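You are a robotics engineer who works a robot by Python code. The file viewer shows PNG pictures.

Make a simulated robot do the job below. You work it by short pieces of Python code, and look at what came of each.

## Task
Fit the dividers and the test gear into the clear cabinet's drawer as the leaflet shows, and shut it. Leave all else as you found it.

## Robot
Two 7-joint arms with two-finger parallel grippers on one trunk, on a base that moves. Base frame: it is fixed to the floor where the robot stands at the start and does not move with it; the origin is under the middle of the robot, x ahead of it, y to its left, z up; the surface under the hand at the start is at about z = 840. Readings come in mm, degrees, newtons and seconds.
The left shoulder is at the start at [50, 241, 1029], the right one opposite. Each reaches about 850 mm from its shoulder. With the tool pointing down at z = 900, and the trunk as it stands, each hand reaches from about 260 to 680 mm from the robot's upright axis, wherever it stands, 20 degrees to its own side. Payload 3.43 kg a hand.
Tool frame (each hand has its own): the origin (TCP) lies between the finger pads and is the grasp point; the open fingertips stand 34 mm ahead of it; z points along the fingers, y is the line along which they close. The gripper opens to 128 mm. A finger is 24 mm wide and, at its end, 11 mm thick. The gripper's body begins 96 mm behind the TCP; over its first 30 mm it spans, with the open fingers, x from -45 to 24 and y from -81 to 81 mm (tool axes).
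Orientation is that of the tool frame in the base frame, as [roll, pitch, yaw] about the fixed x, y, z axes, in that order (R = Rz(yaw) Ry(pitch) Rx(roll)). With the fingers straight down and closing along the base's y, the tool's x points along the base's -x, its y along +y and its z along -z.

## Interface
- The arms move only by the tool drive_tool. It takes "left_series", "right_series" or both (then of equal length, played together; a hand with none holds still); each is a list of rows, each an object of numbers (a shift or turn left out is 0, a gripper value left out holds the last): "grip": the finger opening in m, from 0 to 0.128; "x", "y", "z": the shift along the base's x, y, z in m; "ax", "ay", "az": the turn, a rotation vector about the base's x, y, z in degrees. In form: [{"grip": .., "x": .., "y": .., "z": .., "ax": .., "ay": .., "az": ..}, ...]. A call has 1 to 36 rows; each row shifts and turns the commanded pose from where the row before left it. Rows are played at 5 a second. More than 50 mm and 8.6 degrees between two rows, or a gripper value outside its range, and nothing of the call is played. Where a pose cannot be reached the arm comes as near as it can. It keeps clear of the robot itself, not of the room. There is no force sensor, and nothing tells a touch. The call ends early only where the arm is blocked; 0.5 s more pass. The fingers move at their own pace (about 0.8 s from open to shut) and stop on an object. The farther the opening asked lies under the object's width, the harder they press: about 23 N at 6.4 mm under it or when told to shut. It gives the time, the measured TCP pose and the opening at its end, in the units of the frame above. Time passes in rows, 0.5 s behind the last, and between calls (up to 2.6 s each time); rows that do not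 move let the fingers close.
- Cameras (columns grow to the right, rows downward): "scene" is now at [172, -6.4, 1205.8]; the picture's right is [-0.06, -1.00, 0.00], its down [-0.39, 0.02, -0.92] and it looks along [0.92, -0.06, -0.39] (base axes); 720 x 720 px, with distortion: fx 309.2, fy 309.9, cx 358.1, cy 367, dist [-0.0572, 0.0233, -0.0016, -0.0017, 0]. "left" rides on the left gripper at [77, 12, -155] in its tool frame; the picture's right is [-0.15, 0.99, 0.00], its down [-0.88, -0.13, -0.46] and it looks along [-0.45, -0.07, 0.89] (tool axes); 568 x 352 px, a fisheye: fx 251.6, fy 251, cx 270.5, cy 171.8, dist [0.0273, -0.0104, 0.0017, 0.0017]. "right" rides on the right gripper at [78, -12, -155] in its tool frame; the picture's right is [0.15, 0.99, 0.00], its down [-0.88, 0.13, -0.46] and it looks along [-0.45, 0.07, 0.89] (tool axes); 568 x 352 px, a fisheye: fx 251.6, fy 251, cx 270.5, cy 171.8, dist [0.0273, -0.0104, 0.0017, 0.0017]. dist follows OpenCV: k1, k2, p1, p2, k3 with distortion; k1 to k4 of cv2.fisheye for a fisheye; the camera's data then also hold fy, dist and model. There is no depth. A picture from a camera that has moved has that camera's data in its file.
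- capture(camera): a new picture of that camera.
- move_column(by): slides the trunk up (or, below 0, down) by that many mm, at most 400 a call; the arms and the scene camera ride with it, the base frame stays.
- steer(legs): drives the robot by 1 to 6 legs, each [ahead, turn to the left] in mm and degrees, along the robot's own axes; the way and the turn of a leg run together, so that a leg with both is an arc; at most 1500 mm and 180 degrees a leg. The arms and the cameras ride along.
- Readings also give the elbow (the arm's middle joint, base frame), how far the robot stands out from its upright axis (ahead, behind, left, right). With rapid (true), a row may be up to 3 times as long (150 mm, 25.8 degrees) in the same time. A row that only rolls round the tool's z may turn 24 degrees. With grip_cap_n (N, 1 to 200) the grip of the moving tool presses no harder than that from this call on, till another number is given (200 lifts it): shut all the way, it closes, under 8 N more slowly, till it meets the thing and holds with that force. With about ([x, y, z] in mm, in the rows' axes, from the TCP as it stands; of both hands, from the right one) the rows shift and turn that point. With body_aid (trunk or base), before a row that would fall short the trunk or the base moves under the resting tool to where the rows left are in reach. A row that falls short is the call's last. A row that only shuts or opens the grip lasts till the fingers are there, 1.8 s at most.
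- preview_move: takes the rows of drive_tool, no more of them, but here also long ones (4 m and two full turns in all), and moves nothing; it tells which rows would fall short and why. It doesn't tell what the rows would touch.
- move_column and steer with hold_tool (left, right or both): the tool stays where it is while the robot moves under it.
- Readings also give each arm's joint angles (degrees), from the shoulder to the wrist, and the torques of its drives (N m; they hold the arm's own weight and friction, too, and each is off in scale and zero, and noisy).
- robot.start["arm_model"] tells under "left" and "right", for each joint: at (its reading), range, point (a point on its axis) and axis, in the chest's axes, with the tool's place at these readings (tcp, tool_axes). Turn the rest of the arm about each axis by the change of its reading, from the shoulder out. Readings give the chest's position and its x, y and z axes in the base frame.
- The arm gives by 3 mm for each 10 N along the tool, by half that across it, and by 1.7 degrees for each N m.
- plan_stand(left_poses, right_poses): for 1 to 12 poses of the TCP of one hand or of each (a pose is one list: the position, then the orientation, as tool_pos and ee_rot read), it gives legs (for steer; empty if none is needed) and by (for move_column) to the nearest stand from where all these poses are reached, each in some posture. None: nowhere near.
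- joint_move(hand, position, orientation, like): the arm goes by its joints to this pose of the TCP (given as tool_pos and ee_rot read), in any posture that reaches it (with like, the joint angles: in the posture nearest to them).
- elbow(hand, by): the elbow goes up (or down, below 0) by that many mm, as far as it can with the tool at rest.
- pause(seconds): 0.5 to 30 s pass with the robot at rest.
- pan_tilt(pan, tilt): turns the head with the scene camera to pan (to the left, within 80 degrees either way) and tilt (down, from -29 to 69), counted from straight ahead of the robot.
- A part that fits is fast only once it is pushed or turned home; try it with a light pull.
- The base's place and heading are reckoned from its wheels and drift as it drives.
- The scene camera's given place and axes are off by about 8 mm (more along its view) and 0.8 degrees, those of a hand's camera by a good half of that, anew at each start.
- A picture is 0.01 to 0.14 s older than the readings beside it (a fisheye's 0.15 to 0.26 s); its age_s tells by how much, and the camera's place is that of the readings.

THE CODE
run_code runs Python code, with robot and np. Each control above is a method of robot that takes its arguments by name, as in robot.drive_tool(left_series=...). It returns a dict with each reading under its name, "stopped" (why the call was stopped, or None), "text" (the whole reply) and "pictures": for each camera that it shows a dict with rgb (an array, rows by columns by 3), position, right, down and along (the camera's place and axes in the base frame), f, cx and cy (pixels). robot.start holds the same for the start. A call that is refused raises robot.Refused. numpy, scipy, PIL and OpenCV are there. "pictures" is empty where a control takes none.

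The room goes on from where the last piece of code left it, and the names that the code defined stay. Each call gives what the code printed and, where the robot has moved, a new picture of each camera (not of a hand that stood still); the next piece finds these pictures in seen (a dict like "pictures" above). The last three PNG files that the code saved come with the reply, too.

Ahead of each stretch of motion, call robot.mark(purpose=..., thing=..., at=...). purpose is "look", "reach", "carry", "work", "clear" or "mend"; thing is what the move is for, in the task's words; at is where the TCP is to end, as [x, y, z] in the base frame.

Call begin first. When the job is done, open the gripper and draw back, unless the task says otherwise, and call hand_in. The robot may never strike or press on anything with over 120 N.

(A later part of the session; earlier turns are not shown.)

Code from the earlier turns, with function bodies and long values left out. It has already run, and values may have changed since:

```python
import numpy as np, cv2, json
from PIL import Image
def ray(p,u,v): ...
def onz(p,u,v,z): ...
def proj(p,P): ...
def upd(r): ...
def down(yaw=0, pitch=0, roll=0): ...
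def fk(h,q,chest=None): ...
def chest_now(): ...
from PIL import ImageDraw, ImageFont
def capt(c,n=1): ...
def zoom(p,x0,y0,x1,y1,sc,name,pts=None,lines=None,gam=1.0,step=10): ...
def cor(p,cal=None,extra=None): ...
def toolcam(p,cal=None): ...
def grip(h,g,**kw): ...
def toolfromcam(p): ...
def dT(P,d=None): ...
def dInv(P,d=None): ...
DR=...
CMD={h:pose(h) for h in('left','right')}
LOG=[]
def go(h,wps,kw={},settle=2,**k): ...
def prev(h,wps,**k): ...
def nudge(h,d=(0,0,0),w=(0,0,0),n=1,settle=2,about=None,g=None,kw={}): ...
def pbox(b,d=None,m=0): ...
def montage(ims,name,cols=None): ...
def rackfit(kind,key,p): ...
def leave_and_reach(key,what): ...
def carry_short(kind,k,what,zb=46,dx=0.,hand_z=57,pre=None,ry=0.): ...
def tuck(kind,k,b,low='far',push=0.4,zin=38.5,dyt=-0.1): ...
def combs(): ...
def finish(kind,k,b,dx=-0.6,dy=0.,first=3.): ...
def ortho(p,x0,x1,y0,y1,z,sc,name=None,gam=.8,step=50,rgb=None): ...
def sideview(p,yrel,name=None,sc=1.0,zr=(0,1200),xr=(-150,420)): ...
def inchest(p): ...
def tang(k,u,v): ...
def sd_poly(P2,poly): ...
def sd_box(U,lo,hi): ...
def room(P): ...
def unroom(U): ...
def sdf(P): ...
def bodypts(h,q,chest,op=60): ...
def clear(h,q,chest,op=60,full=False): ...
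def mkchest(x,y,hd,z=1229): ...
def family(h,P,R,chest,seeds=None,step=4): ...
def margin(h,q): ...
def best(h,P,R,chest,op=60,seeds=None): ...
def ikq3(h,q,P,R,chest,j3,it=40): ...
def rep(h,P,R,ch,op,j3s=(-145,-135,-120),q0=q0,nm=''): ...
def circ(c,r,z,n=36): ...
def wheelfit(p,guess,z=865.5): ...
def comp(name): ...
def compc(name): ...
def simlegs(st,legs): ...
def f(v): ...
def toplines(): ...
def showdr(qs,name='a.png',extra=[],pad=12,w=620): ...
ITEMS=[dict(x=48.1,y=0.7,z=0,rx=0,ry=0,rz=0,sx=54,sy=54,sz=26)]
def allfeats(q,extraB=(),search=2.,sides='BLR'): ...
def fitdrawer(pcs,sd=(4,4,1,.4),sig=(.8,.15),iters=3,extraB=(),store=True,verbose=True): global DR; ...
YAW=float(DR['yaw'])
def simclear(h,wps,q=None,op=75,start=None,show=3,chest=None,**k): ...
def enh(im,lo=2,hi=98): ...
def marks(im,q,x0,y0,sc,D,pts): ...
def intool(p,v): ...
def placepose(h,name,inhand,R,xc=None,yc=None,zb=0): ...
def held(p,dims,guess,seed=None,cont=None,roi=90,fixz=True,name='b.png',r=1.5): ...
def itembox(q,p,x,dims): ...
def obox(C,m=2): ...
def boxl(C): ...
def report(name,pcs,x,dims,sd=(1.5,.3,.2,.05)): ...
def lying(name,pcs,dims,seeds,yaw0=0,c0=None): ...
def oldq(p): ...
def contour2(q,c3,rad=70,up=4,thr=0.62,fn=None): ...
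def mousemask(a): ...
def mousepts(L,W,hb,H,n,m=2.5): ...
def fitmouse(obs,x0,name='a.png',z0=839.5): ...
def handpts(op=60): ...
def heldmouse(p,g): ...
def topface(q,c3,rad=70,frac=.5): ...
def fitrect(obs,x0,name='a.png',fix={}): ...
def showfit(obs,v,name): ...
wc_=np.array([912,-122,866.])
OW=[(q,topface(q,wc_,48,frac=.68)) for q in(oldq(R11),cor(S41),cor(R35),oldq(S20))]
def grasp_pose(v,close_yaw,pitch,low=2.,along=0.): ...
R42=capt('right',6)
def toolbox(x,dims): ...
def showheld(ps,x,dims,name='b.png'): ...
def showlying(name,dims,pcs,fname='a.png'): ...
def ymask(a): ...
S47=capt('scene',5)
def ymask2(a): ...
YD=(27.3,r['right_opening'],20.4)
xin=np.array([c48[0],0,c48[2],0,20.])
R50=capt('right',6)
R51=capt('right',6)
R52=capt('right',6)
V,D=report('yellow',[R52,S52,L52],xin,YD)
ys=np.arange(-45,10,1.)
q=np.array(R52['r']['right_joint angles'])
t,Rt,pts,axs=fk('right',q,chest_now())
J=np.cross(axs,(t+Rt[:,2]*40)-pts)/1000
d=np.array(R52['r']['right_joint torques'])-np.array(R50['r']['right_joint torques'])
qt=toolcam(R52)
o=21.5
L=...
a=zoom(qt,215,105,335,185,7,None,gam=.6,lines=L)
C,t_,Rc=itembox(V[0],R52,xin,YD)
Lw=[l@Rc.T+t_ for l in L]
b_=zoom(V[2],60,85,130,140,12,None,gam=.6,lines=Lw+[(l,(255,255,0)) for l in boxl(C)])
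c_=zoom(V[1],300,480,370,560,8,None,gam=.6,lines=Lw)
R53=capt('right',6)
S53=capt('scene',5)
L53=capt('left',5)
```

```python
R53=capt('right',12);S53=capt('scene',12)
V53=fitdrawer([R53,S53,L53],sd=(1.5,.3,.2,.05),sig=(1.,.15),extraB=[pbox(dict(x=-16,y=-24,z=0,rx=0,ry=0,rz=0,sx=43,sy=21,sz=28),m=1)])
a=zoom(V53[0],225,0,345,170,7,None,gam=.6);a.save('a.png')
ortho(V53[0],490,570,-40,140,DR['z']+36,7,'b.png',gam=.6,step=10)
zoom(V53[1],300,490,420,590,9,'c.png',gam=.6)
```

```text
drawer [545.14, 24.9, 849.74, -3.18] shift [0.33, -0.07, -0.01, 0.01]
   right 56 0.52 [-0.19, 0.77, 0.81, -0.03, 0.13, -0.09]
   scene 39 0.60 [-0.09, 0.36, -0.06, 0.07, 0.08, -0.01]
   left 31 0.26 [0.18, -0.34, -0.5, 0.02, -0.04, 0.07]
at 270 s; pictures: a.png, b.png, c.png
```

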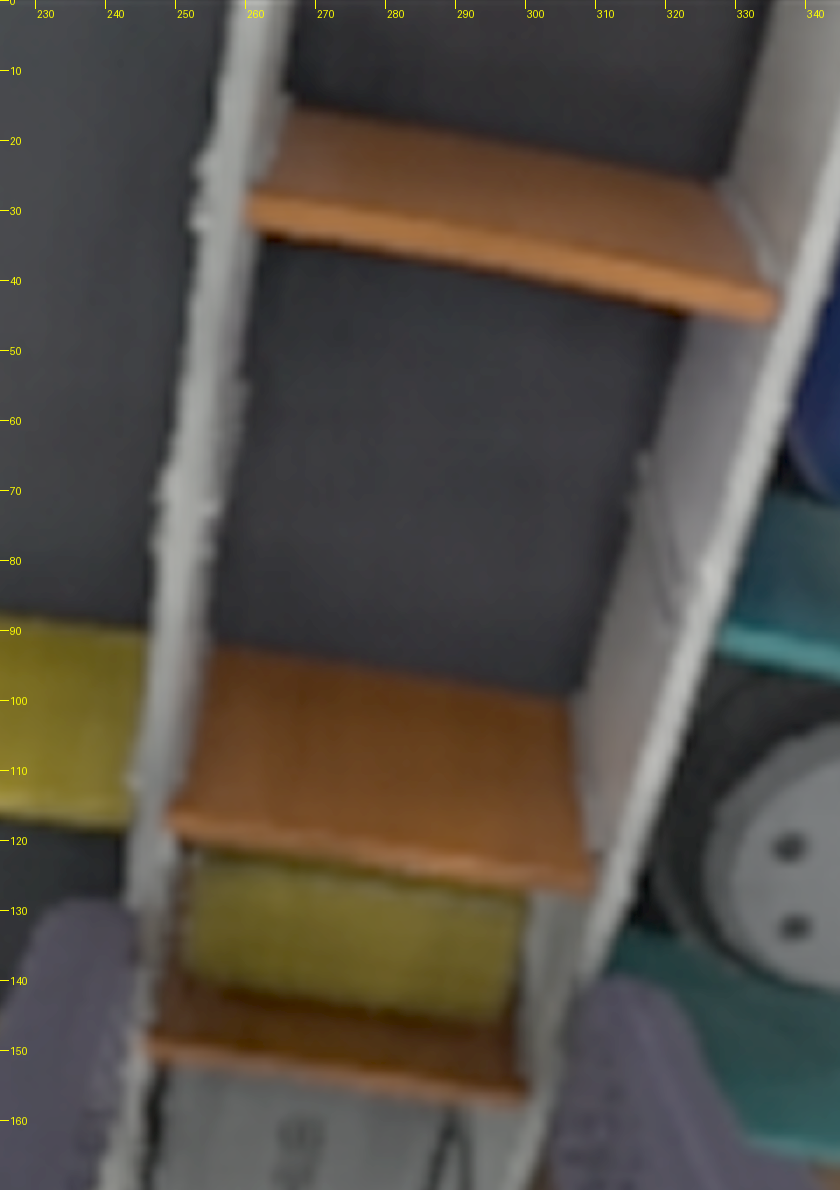

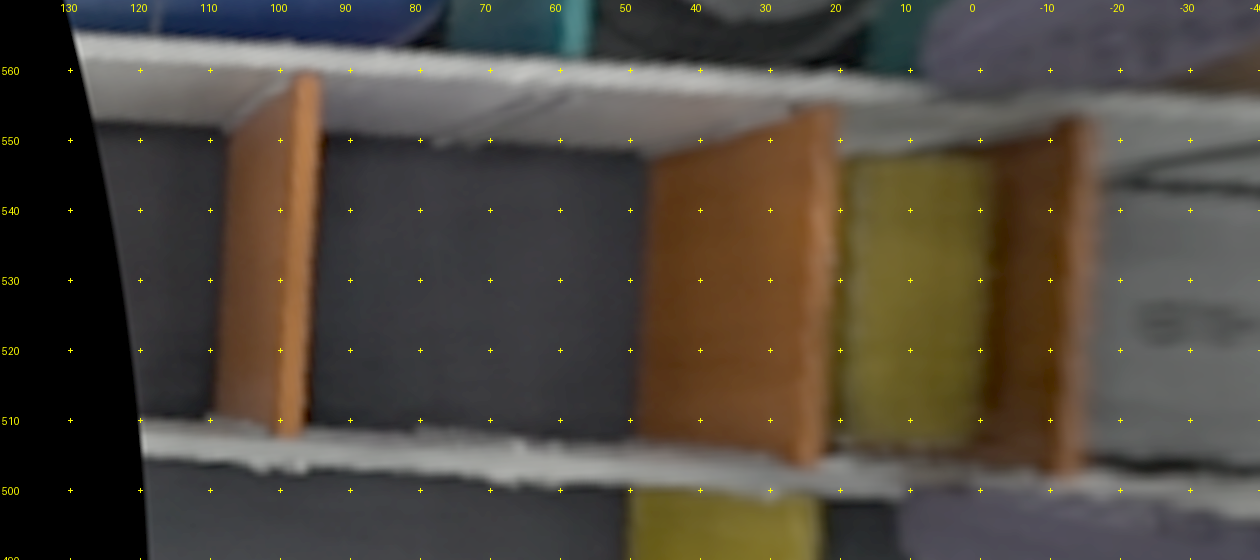

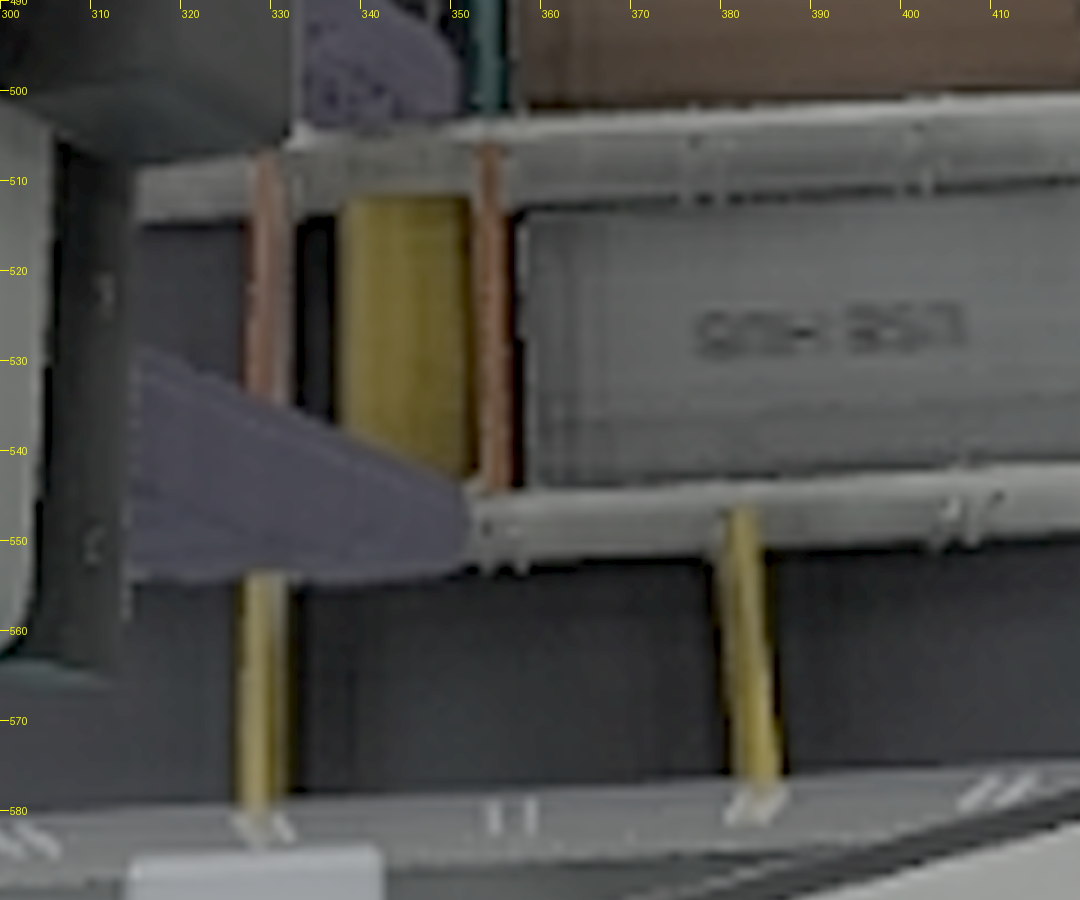

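```python
def yz_ray(q,u,v):
    d=ray(q,u,v);o=dInv(q['position'])[0];d=dInv(np.array(q['position'])+d)[0]-o;return o,d
def yz_tri(obs):
    A=[];B=[]
    for q,u,v in obs:
        o,d=yz_ray(q,u,v);n=np.array([d[2],-d[1]]);n/=np.linalg.norm(n);A.append(n);B.append(n@o[1:])
    x=np.linalg.lstsq(np.array(A),np.array(B),rcond=None)[0];return np.round(x,1),np.round(np.array(A)@x-B,1)
def prof(q,P0,P1,n=60,wid=12):
    out=[]
    for P in np.linspace(P0,P1,n):
        uv=proj(q,dT([P+[dx,0,0] for dx in np.linspace(-wid/2,wid/2,7)]));out.append(np.mean([cv2.getRectSubPix(q['rgb'].astype(np.float32),(1,1),(float(u),float(v)))[0,0] for u,v in uv],0))
    return np.array(out)
L53=capt('left',12);V53[2]=dict(V53[2],rgb=L53['rgb'])
W_=Image.new('RGB',(1300,3*230),(255,255,255));d=ImageDraw.Draw(W_)
for i,q in enumerate(V53):
    pr=prof(q,np.array([-14,15,27.3]),np.array([-14,-50,27.3]),131)
    for c,col in enumerate([(255,0,0),(0,160,0),(0,0,255)]): d.line([(k*10,230*i+200-pr[k,c]*1.3) for k in range(131)],fill=col)
    for k in range(131): d.rectangle([k*10-5,230*i+200,k*10+5,230*i+215],fill=tuple(int(min(255,a*1.8)) for a in pr[k]))
    for k in range(0,131,10): d.text((k*10-5,230*i+217),str(15-k//2),fill=(0,0,0));d.line([(k*10,230*i),(k*10,230*i+200)],fill=(220,220,220))
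    print(q['cam'],dInv(q['position'])[0])
W_.save('a.png');zoom(V53[2],85,90,125,130,20,'b.png',gam=.6)
```

```text
right [-32.9 121.  205.6]
scene [-118.8  -37.4  509.9]
left [-75.5 270.7 397.9]
at 270 s; pictures: a.png, b.png
```

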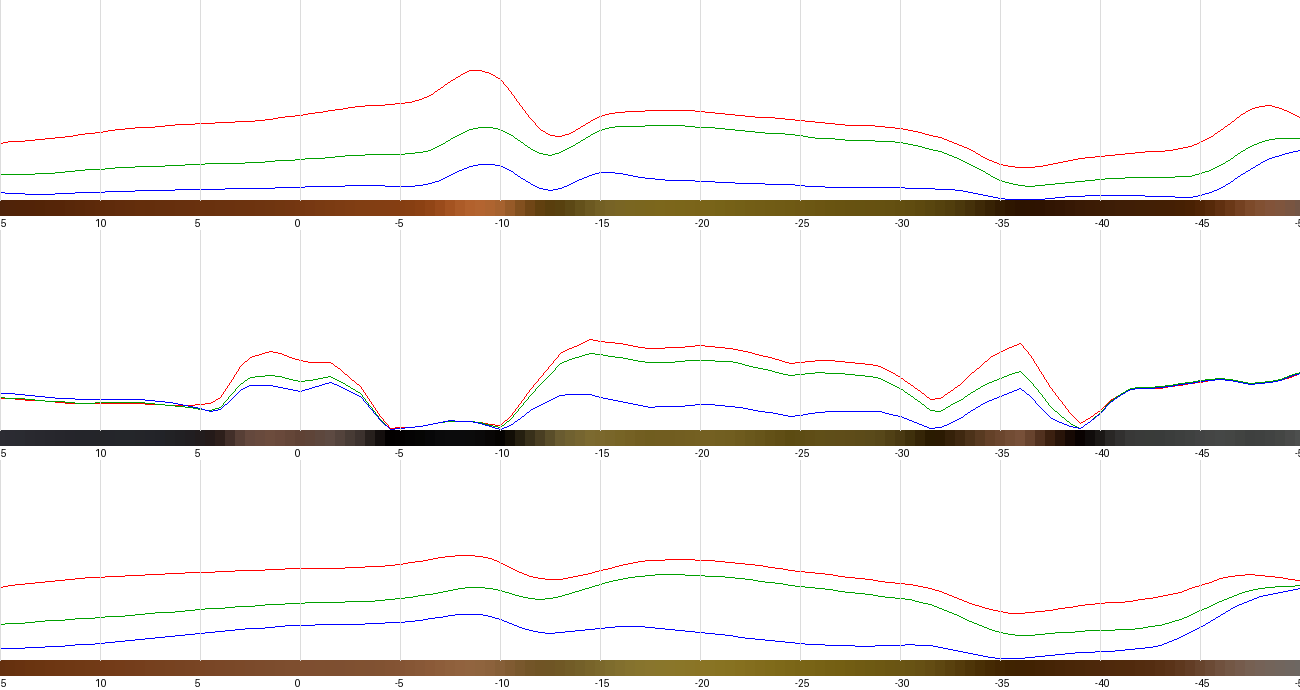

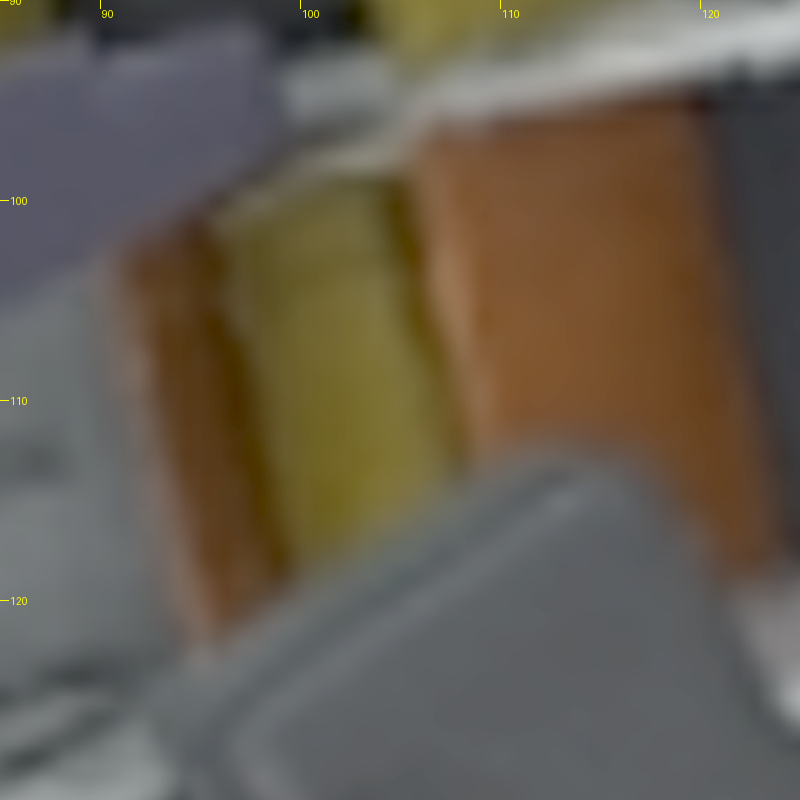

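```python
YEL=dict(x=-16,y=-22.4,z=0,rx=0,ry=0,rz=0,sx=43,sy=20,sz=28);ITEMS.append(YEL)
q42=cor(R42)
vw2=fitrect(OW[:3]+[(cor(S47),topface(cor(S47),wc_,48,frac=.68))],[912,-122,98,62,42,27],name='b.png')
Pw,RW_=grasp_pose(vw2,vw2['yaw']-90,6,low=8);print(Pw)
p=CMD['right'][0]
wps=[(p+[0,8,75],down(-88,12),54),([760,-50,1015],down(-30,8),58),(Pw*[1,1,0]+[-25,3,1000],RW_,58),(Pw,RW_,58)]
kw=dict(v=40,w=8.1,blend=[25,60,40])
q=simclear('right',wps,show=5,op=58,**kw);prev('right',wps,**kw)
rep('right',Pw,RW_,chest_now(),58,q0=q,j3s=(-122,-110))
```

```text
{'x': 913.4, 'y': -123.8, 'yaw': 99.6, 'L': 60.7, 'W': 41.3, 'H': 23.2, 'z0': 839.5} res 0.26
[ 910.6 -124.2  882.6]
   0 [529  18 950] [ 101   -3 -107  112  -77   85   29] el [ 653 -164 1280] err 0.0
   5 [ 639  -11 1010] [ 105   16 -101  112  -82   88  -19] el [ 656 -267 1300] err 0.0
   10 [ 785  -65 1011] [ 102   28 -102   95  -88   84  -85] el [ 646 -331 1278] err 0.0
   15 [ 894 -122  962] [  93   28 -101   69  -87   77 -142] el [ 652 -330 1237] err 0.0
   18 [ 911 -124  883] [  85   23 -103   58  -89   70 -147] el [ 657 -306 1195] err 0.0
19 rows, err 0.0 {'a:bwall': (39, 'wrist', 18), 'h:bwall': (21, 'body', 18), 'a:leaflet': (19, 'fore', 18), 'h:leaflet': (55, 'cam', 13), 'h:cab': (37, 'finger', 6)}
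19 every row is in reach
    -122 err 0 [  93   20 -122   58  -73   61 -148] el [ 661 -291 1233] {'a:bwall': (39, 'wrist'), 'h:bwall': (21, 'body'), 'a:leaflet': (44, 'fore')}
    -110 err 0 [  88   23 -110   58  -84   66 -147] el [ 659 -302 1209] {'a:bwall': (39, 'wrist'), 'h:bwall': (21, 'body'), 'a:leaflet': (29, 'fore')}
at 270 s; pictures: scene, b.png
```

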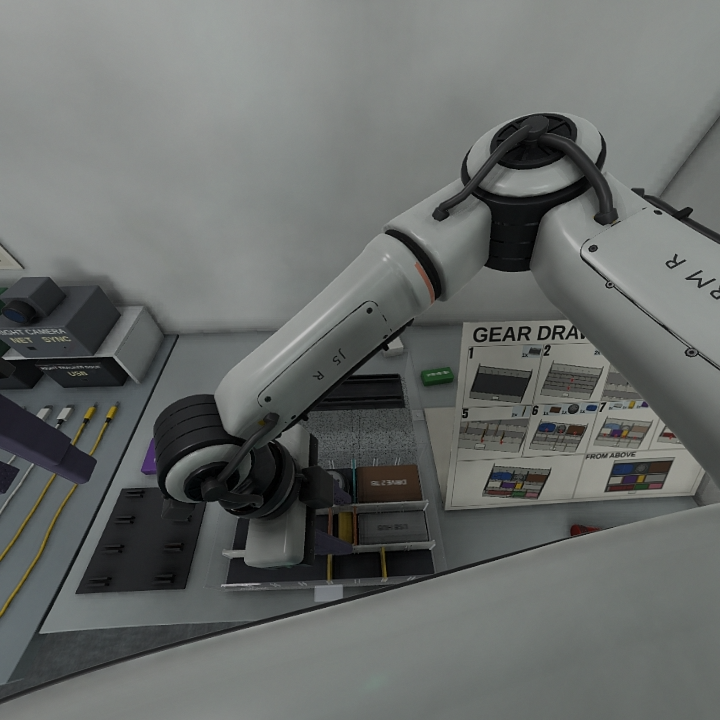

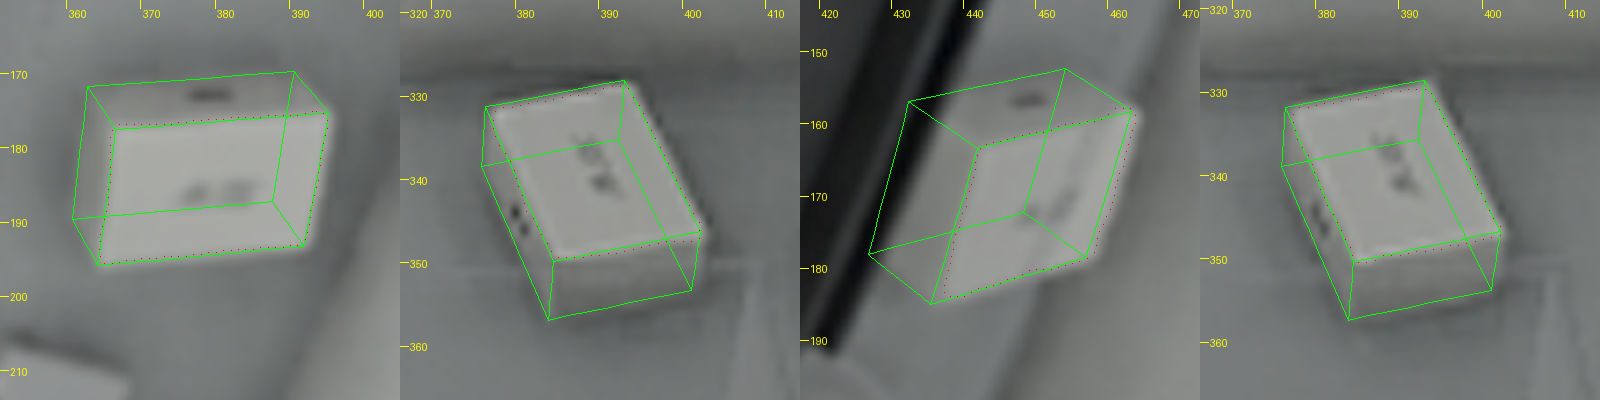

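```python
Pw,RW_=grasp_pose(vw2,vw2['yaw']-90,5,low=8)
robot.mark(purpose='reach',thing='white charger',at=Pw.tolist())
r=upd(robot.elbow(hand='right',by=50));print(r['right_joint angles'],r['right_elbow'],r['stopped'],r['right_tool_pos'])
wps=[(p+[0,8,75],down(-88,12),54),([760,-50,1015],down(-30,8),58),(Pw*[1,1,0]+[-25,3,1000],RW_,58),(Pw,RW_,58)]
simclear('right',wps,show=0,op=58,**kw)
r=go('right',wps,settle=3,**kw);print(r['right_joint angles'],r['chest position'],r['stopped'])
R54=capt('right',6);S54=capt('scene',8);L54=capt('left',6);q54=cor(R54)
print({k[0][0]+':'+k[1]:(int(v[0]),str(v[1])) for k,v in clear('right',np.array(r['right_joint angles']),chest_now(),58,True).items() if v[0]<80})
vw3=fitrect([(q54,topface(q54,wc_,48,frac=.72))]+OW[:2],[913,-123,99.6,61,41,23.5],name='b.png');c54=intool(R54,vw3)
zoom(cor(S54),300,490,380,560,12,'a.png',gam=.7)
```

```text
[109.8, -10.3, -117.9, 109.6, -68.8, 72.6, 26.3] [631.3, -127.3, 1321.6] None [528.1, 15.5, 930.7]
19 rows, err 0.0 {'a:bwall': (34, 'wrist', 18), 'h:bwall': (19, 'body', 18), 'a:leaflet': (32, 'fore', 18), 'h:leaflet': (56, 'body', 8), 'h:cab': (37, 'finger', 6)}
right cmd [ 911.1 -124.2  882.4] read-cmd [-0.6 -0.6 -1. ] [-0.2, -0.03, 0.2] open 57.9 elbow [664.0, -295.3, 1211.5] t 275.9
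[88.0, 21.7, -110.6, 56.7, -82.4, 67.0, -148.4] [278.3, -1.4, 1226.8] None
{'a:bwall': (35, 'wrist'), 'h:bwall': (19, 'body'), 'a:leaflet': (30, 'fore'), 'h:leaflet': (68, 'cam'), 'h:cab': (76, 'body')}
{'x': 910.1, 'y': -124.2, 'yaw': 99.4, 'L': 65.7, 'W': 41.1, 'H': 22.8, 'z0': 839.5} res 0.43
bottom centre in tool [ 3.3 -0.3 41.1] long axis [ 1.   0.  -0.1]
at 276 s; pictures: scene, right, b.png, a.png
```

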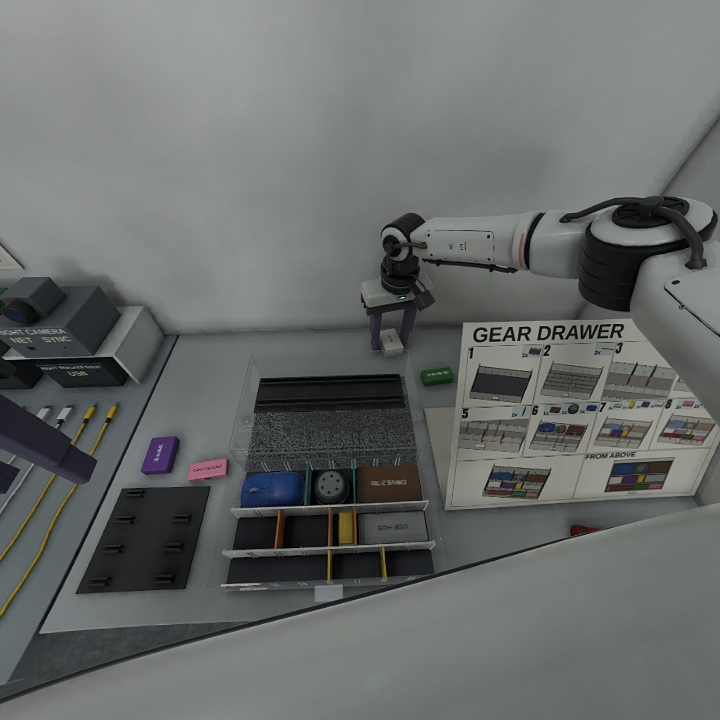

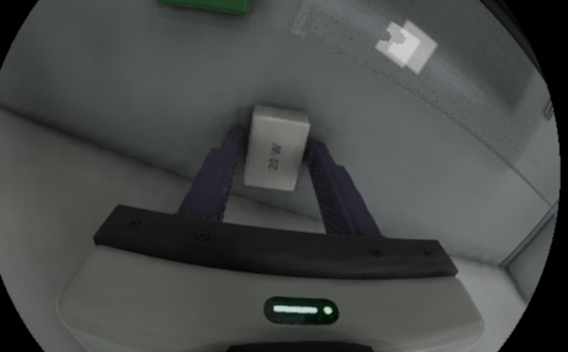

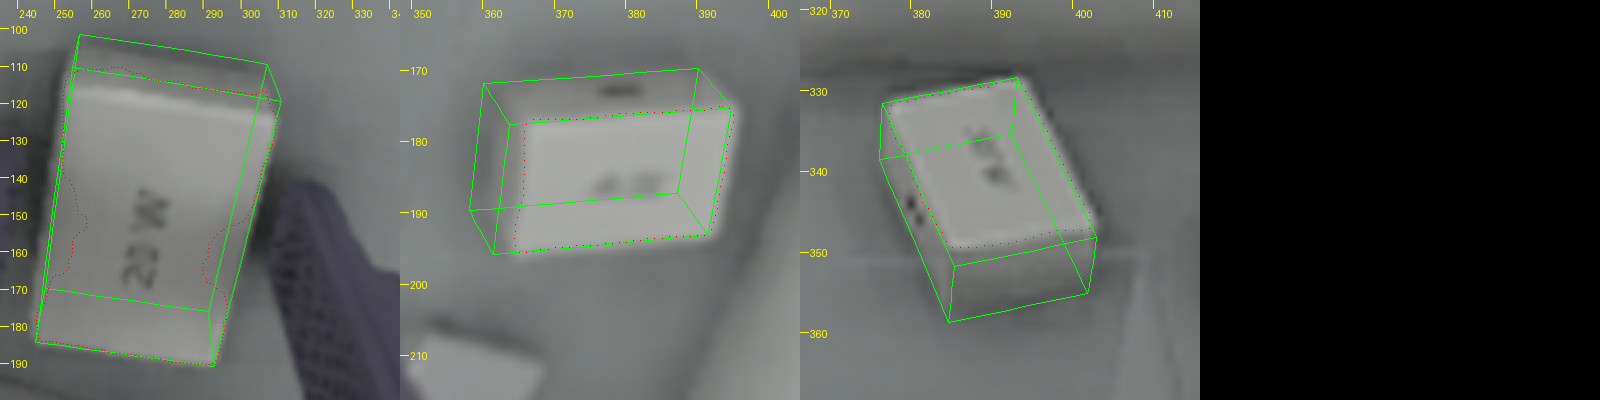

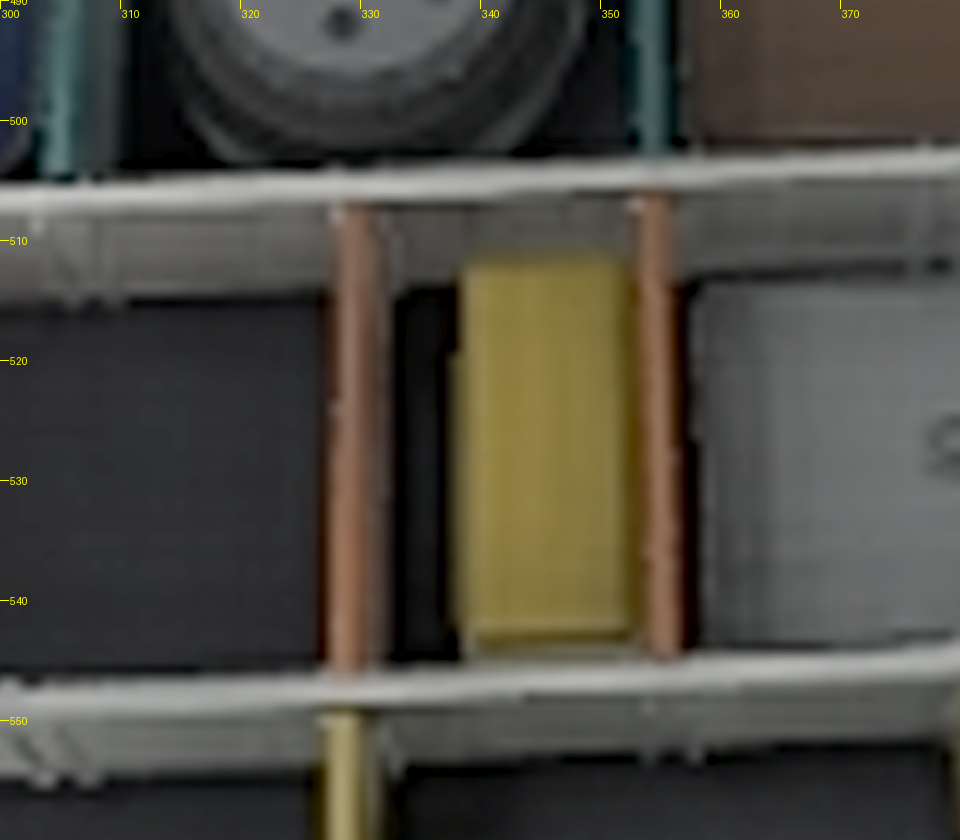

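```python
vw3=dict(vw3,x=912.5,y=-123.9,L=61,H=23.2);c54=intool(R54,vw3)
r=grip('right',0);R55=capt('right',5)
WD=(61,r['right_opening'],23.2);xin=np.array([c54[0],0,c54[2],0,5.]);print(WD)
RP=down(YAW-90,5);Pp=placepose('right','white',xin[:3],RP,zb=36)
robot.mark(purpose='carry',thing='white charger, to the left of the middle row',at=Pp.tolist())
p=CMD['right'][0]
wps=[(p*[1,1,0]+[-20,4,1005],down(4,5)),([730,20,1015],down(-45,5)),(Pp*[1,1,0]+[8,-5,1000],RP),(Pp+[0,0,15],RP)]
kw=dict(v=36,w=8.1,blend=[40,60,30]);simclear('right',wps,show=5,op=43,**kw);prev('right',wps,**kw);print(CMD['left'][0])
```

```text
bottom centre in tool [ 0.9 -0.4 41.4] long axis [ 1.   0.  -0.1]
right opening 42.2 [910.7, -124.9, 881.6] None
(61, 42.2, 23.2)
   0 [ 908 -124  900] [  90   23 -110   59  -82   69 -146] el [ 659 -303 1220] err 0.0
   5 [ 840  -76 1008] [ 104   25 -109   80  -79   78 -109] el [ 649 -314 1293] err 0.0
   10 [ 706   34 1013] [ 110   10 -109   95  -75   78  -43] el [ 651 -238 1324] err 0.0
   15 [557 125 999] [ 113  -10 -106   98  -67   73   17] el [ 625 -128 1341] err 0.0
   18 [535 138 942] [ 109  -17 -112   97  -71   66   25] el [ 621  -96 1313] err 0.0
19 rows, err 0.0 {'a:bwall': (37, 'wrist', 0), 'h:bwall': (23, 'body', 0), 'a:leaflet': (42, 'fore', 0), 'h:leaflet': (66, 'cam', 1), 'h:cab': (37, 'finger', 11)}
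19 every row is in reach
[ 559.4  288.5 1099.5]
at 277 s; pictures: scene, right
```

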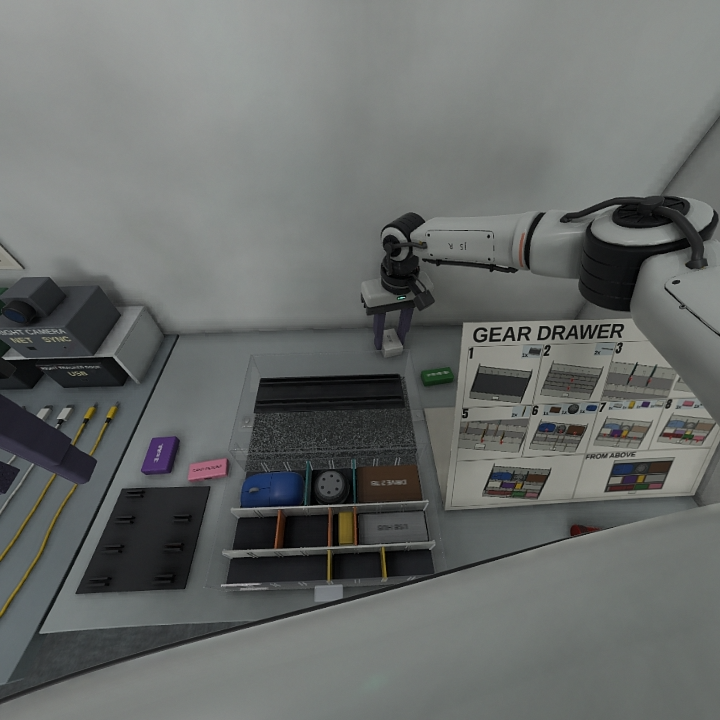

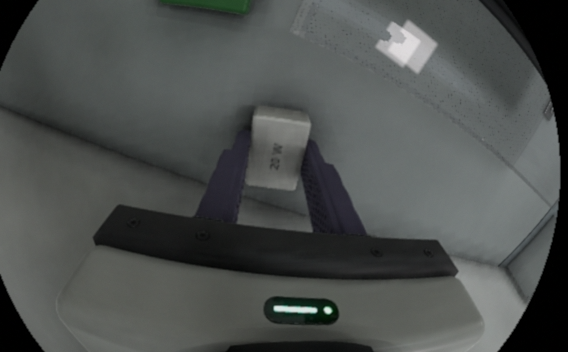

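```python
RP=down(YAW+90,5);Pp=placepose('right','white',xin[:3],RP,zb=36)
wps=[(p*[1,1,0]+[-20,4,1005],down(8,5)),([730,25,1015],down(35,5)),(Pp*[1,1,0]+[8,-5,1000],down(YAW+86,5)),(Pp+[0,0,15],RP)]
q=simclear('right',wps,show=3,op=43,**kw);prev('right',wps,**kw)
if q[6]>-165:
    robot.mark(purpose='carry',thing='white charger, to the left of the middle row',at=Pp.tolist())
    r=go('right',wps,settle=3,**kw);print(r['right_joint angles'],r['chest position'],r['stopped'])
    R56=capt('right',6);S56=capt('scene',5);L56=capt('left',5)
    showheld([R55,R56],xin,WD)
    V,D=report('white',[R56,S56,L56],xin,WD)
```

```text
0 [ 908 -124  900] [  90   23 -110   59  -82   69 -147] el [ 659 -303 1220] err 0.0
   3 [ 886 -115  994] [ 101   27 -108   70  -80   77 -140] el [ 651 -323 1273] err 0.0
   6 [ 815  -52 1010] [ 104   25 -107   86  -80   77 -136] el [ 649 -317 1290] err 0.0
   9 [ 736   16 1013] [ 105   19 -105   97  -80   76 -132] el [ 654 -284 1301] err 0.0
   12 [ 647   70 1008] [ 105   11 -102  105  -81   74 -137] el [ 657 -241 1302] err 0.0
   15 [557 120 999] [ 104   -1  -99  109  -82   73 -145] el [ 653 -176 1298] err 0.0
   18 [535 132 942] [  98   -6 -105  108  -89   68 -147] el [ 652 -150 1267] err 0.0
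19 rows, err 0.0 {'a:bwall': (37, 'wrist', 0), 'h:bwall': (22, 'body', 0), 'a:leaflet': (42, 'fore', 0), 'h:leaflet': (59, 'cam', 5), 'h:cab': (37, 'finger', 11)}
19 every row is in reach
right cmd [535.1 132.5 942. ] read-cmd [ 0.1 -0.4 -1.5] [0.11, 0.19, 0.45] open 0.2 elbow [650.1, -149.8, 1270.0] t 281.6
[99.3, -5.8, -105.8, 107.4, -88.6, 66.8, -148.1] [278.2, -1.4, 1226.7] None
drawer [545.08, 24.93, 849.77, -3.18] shift [-0.06, 0.02, 0.04, 0.0]
   right 46 0.40 [-0.02, -0.2, -0.51, 0.02, 0.04, -0.13]
   scene 60 0.59 [-0.15, 0.11, -0.25, 0.04, 0.09, 0.12]
   left 12 0.32 [0.18, -0.14, -0.16, -0.01, -0.03, 0.02]
bottom centre [-17.3 110.6  49.8] compartment centre [-16.  109.5] tool x yaw in drawer -89.7
gaps to walls: bottom x 3.4 6.0 y 5.9 3.8 | all x 3.4 5.9 y 5.9 3.8 | bottom z 49.6..50.0
 fingertip -1 [[-17.2, 122.8, 58.3], [-17.1, 98.9, 56.1], [-6.2, 122.8, 58.2], [-6.1, 98.9, 56.1]]
 fingertip 1 [[-17.4, 122.8, 58.3], [-17.3, 98.9, 56.1], [-28.4, 122.7, 58.3], [-28.3, 98.8, 56.2]]
at 282 s; pictures: scene, right, b.png, a.png
```

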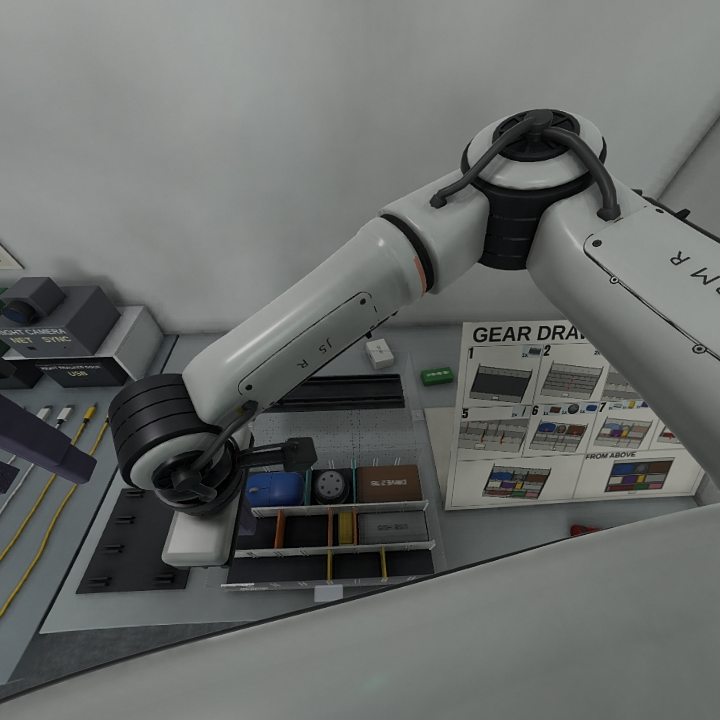

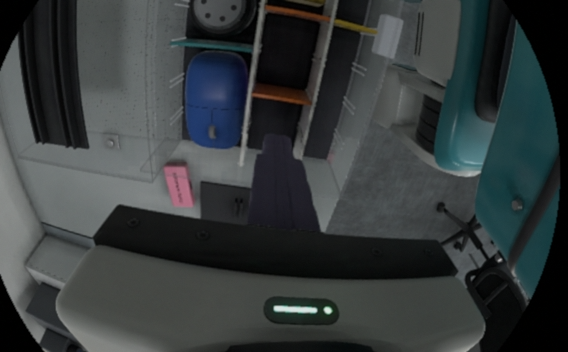

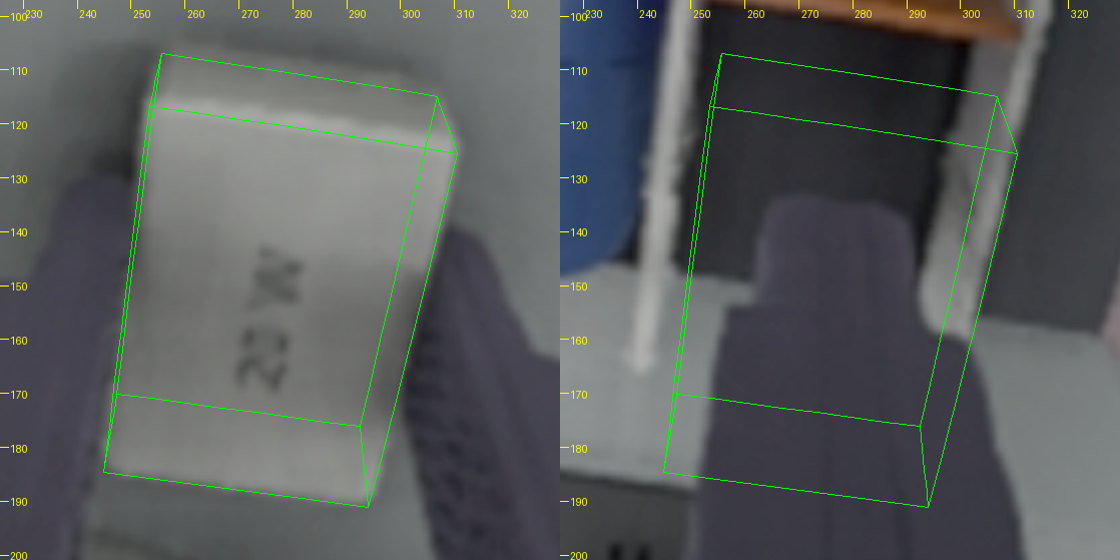

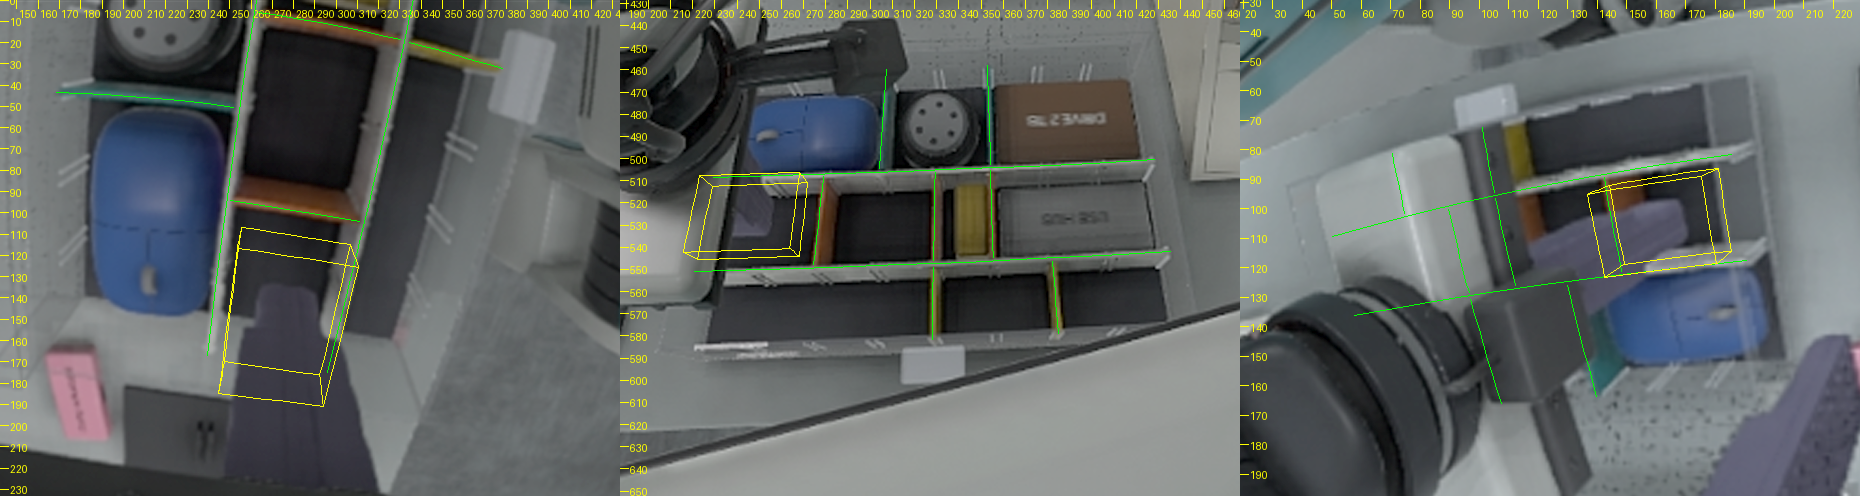

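```python
S56=capt('scene',12);L56=capt('left',8);qS=cor(S56);qL=cor(L56)
print(onz(qS,378,348,862.7))
wc2=onz(qS,378,348.5,862.7)
ims=[]
for q in(qS,qL,cor(R56),cor(S47)):
    u,v=proj(q,wc2)[0];s=q['f']*75/np.linalg.norm(wc2-q['position']);ims.append(zoom(q,u-s,v-s,u+s,v+s,250/s,None,gam=.7).resize((500,500)))
montage(ims,'a.png',4)
for k in range(-6,0): print(LOG[k])
```

```text
[885.6 -94.5 862.7]
('right', array([-0.1, -1.4, -2.5]), array([ 0.2, -0.1,  0.5]))
('right', array([ 2.1, -0.4,  2.3]), array([ 0.3, -0.1,  0.5]))
('right', array([-0.2,  1.4,  3. ]), array([ 0.2, -0.2,  0.4]))
('right', array([ 0.4, -0.4, -2.1]), array([-0.2, -0.1,  0.5]))
('right', array([-0.6, -0.6, -1. ]), array([-0.2, -0. ,  0.2]))
('right', array([ 0.1, -0.4, -1.5]), array([0.1, 0.2, 0.5]))
at 282 s; pictures: a.png
```

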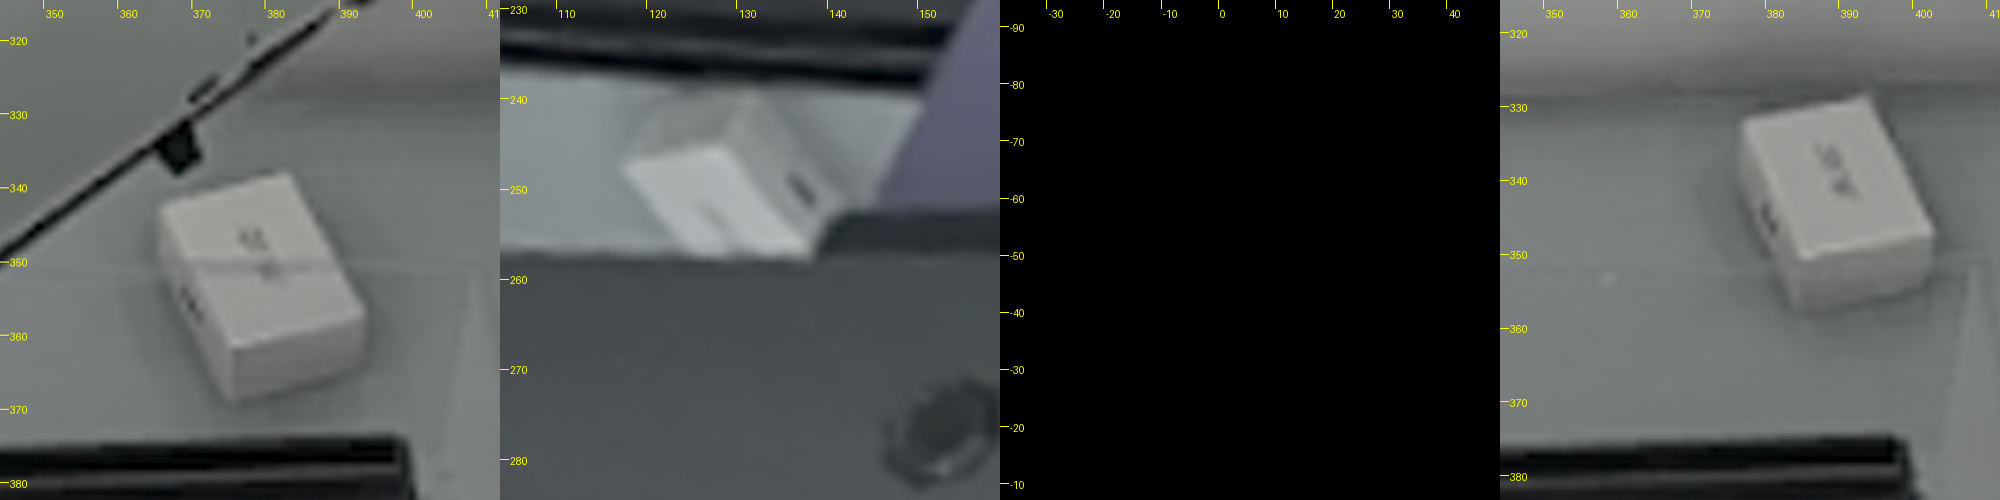

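```python
vw4=fitrect([(qS,topface(qS,wc2,48,frac=.6))],[885.6,-94.5,103,61,41.5,23.2],fix=dict(H=23.2),name='b.png')
Pw,RW_=grasp_pose(vw4,vw4['yaw']-90,0,low=2.5);print(Pw)
p=CMD['right'][0]
wps=[(p+[5,-3,62],down(YAW+86,3),58),([740,20,1015],down(38,0),60),(Pw*[1,1,0]+[-10,3,1000],RW_,60),(Pw,RW_,60)]
kw=dict(v=40,w=8.1,blend=[25,60,35])
q=simclear('right',wps,show=4,op=60,**kw);prev('right',wps,**kw)
```

```text
{'x': 880.8, 'y': -96.4, 'yaw': 103.0, 'L': 60.1, 'W': 41.1, 'H': 23.2, 'z0': 839.5} res 0.09
[880.8 -96.4 876. ]
   0 [537 131 962] [ 101   -5 -103  108  -86   69 -147] el [ 650 -151 1283] err 0.0
   4 [ 645   72 1010] [ 106    9 -102  102  -77   76 -143] el [ 656 -228 1306] err 0.0
   8 [ 779  -14 1010] [ 105   19 -107   85  -75   79 -141] el [ 655 -283 1296] err 0.0
   12 [874 -94 960] [  97   21 -110   64  -76   77 -146] el [ 659 -296 1258] err 0.0
   15 [881 -96 876] [  88   18 -112   57  -78   70 -149] el [ 663 -279 1211] err 0.0
16 rows, err 0.0 {'a:bwall': (46, 'wrist', 15), 'h:bwall': (39, 'body', 15), 'a:leaflet': (29, 'fore', 15), 'h:leaflet': (61, 'cam', 15), 'h:cab': (37, 'finger', 9)}
16 every row is in reach
at 282 s; pictures: scene, b.png
```

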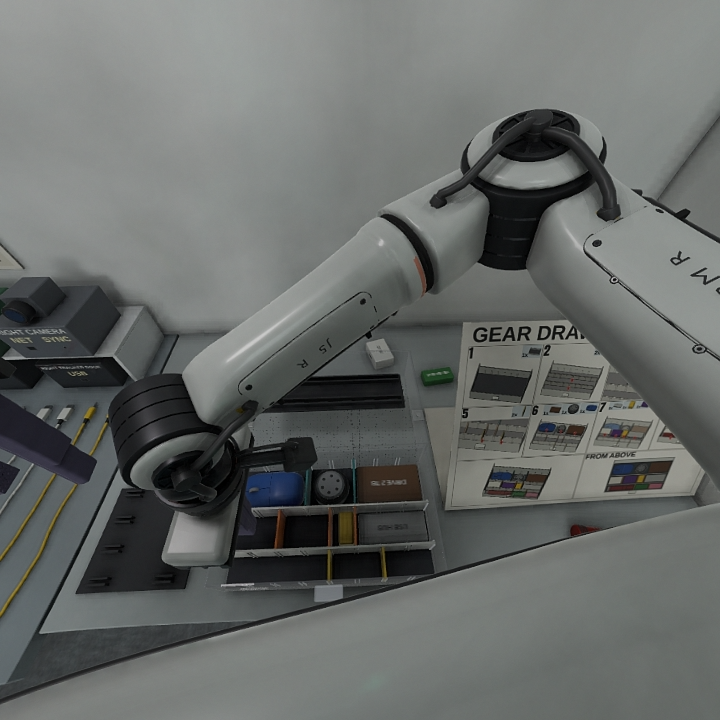

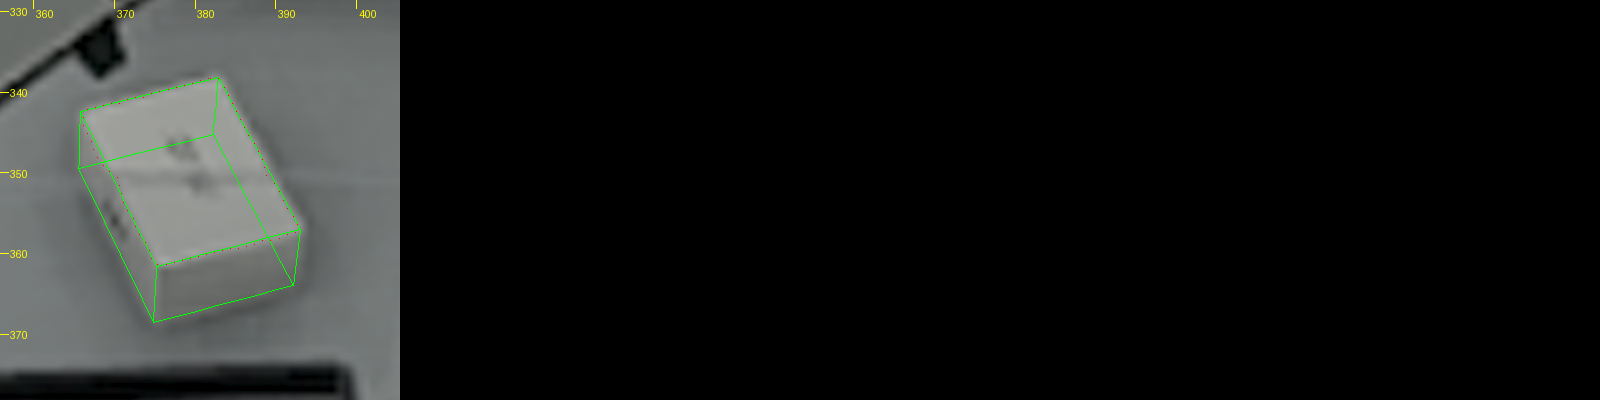

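```python
robot.mark(purpose='mend',thing='white charger that slipped',at=Pw.tolist())
r=go('right',wps,settle=3,**kw);print(r['right_joint angles'],r['chest position'],r['stopped'])
R57=capt('right',6);S57=capt('scene',5);q57=cor(R57)
print({k[0][0]+':'+k[1]:(int(v[0]),str(v[1])) for k,v in clear('right',np.array(r['right_joint angles']),chest_now(),58,True).items() if v[0]<80},r['right_joint torques'])
vw4.update(L=61,W=42);c57=intool(R57,vw4);showfit([(q57,np.zeros((0,2)))],vw4,'b.png')
```

```text
right cmd [880.8 -96.4 876. ] read-cmd [-0.  -0.1 -2.4] [-0.1, -0.02, 0.18] open 60.3 elbow [662.2, -276.7, 1208.2] t 285.5
[87.9, 18.2, -111.9, 57.0, -79.0, 70.1, -149.3] [278.2, -1.4, 1227.3] None
{'a:bwall': (46, 'wrist'), 'h:bwall': (39, 'body'), 'a:leaflet': (27, 'fore'), 'h:leaflet': (61, 'cam'), 'h:cab': (48, 'finger')} [15.08, 0.25, 5.07, -0.18, -0.13, -0.07, 0.05]
bottom centre in tool [-1.7 -1.2 34.3] long axis [ 1.  0. -0.]
at 286 s; pictures: scene, right, b.png
```

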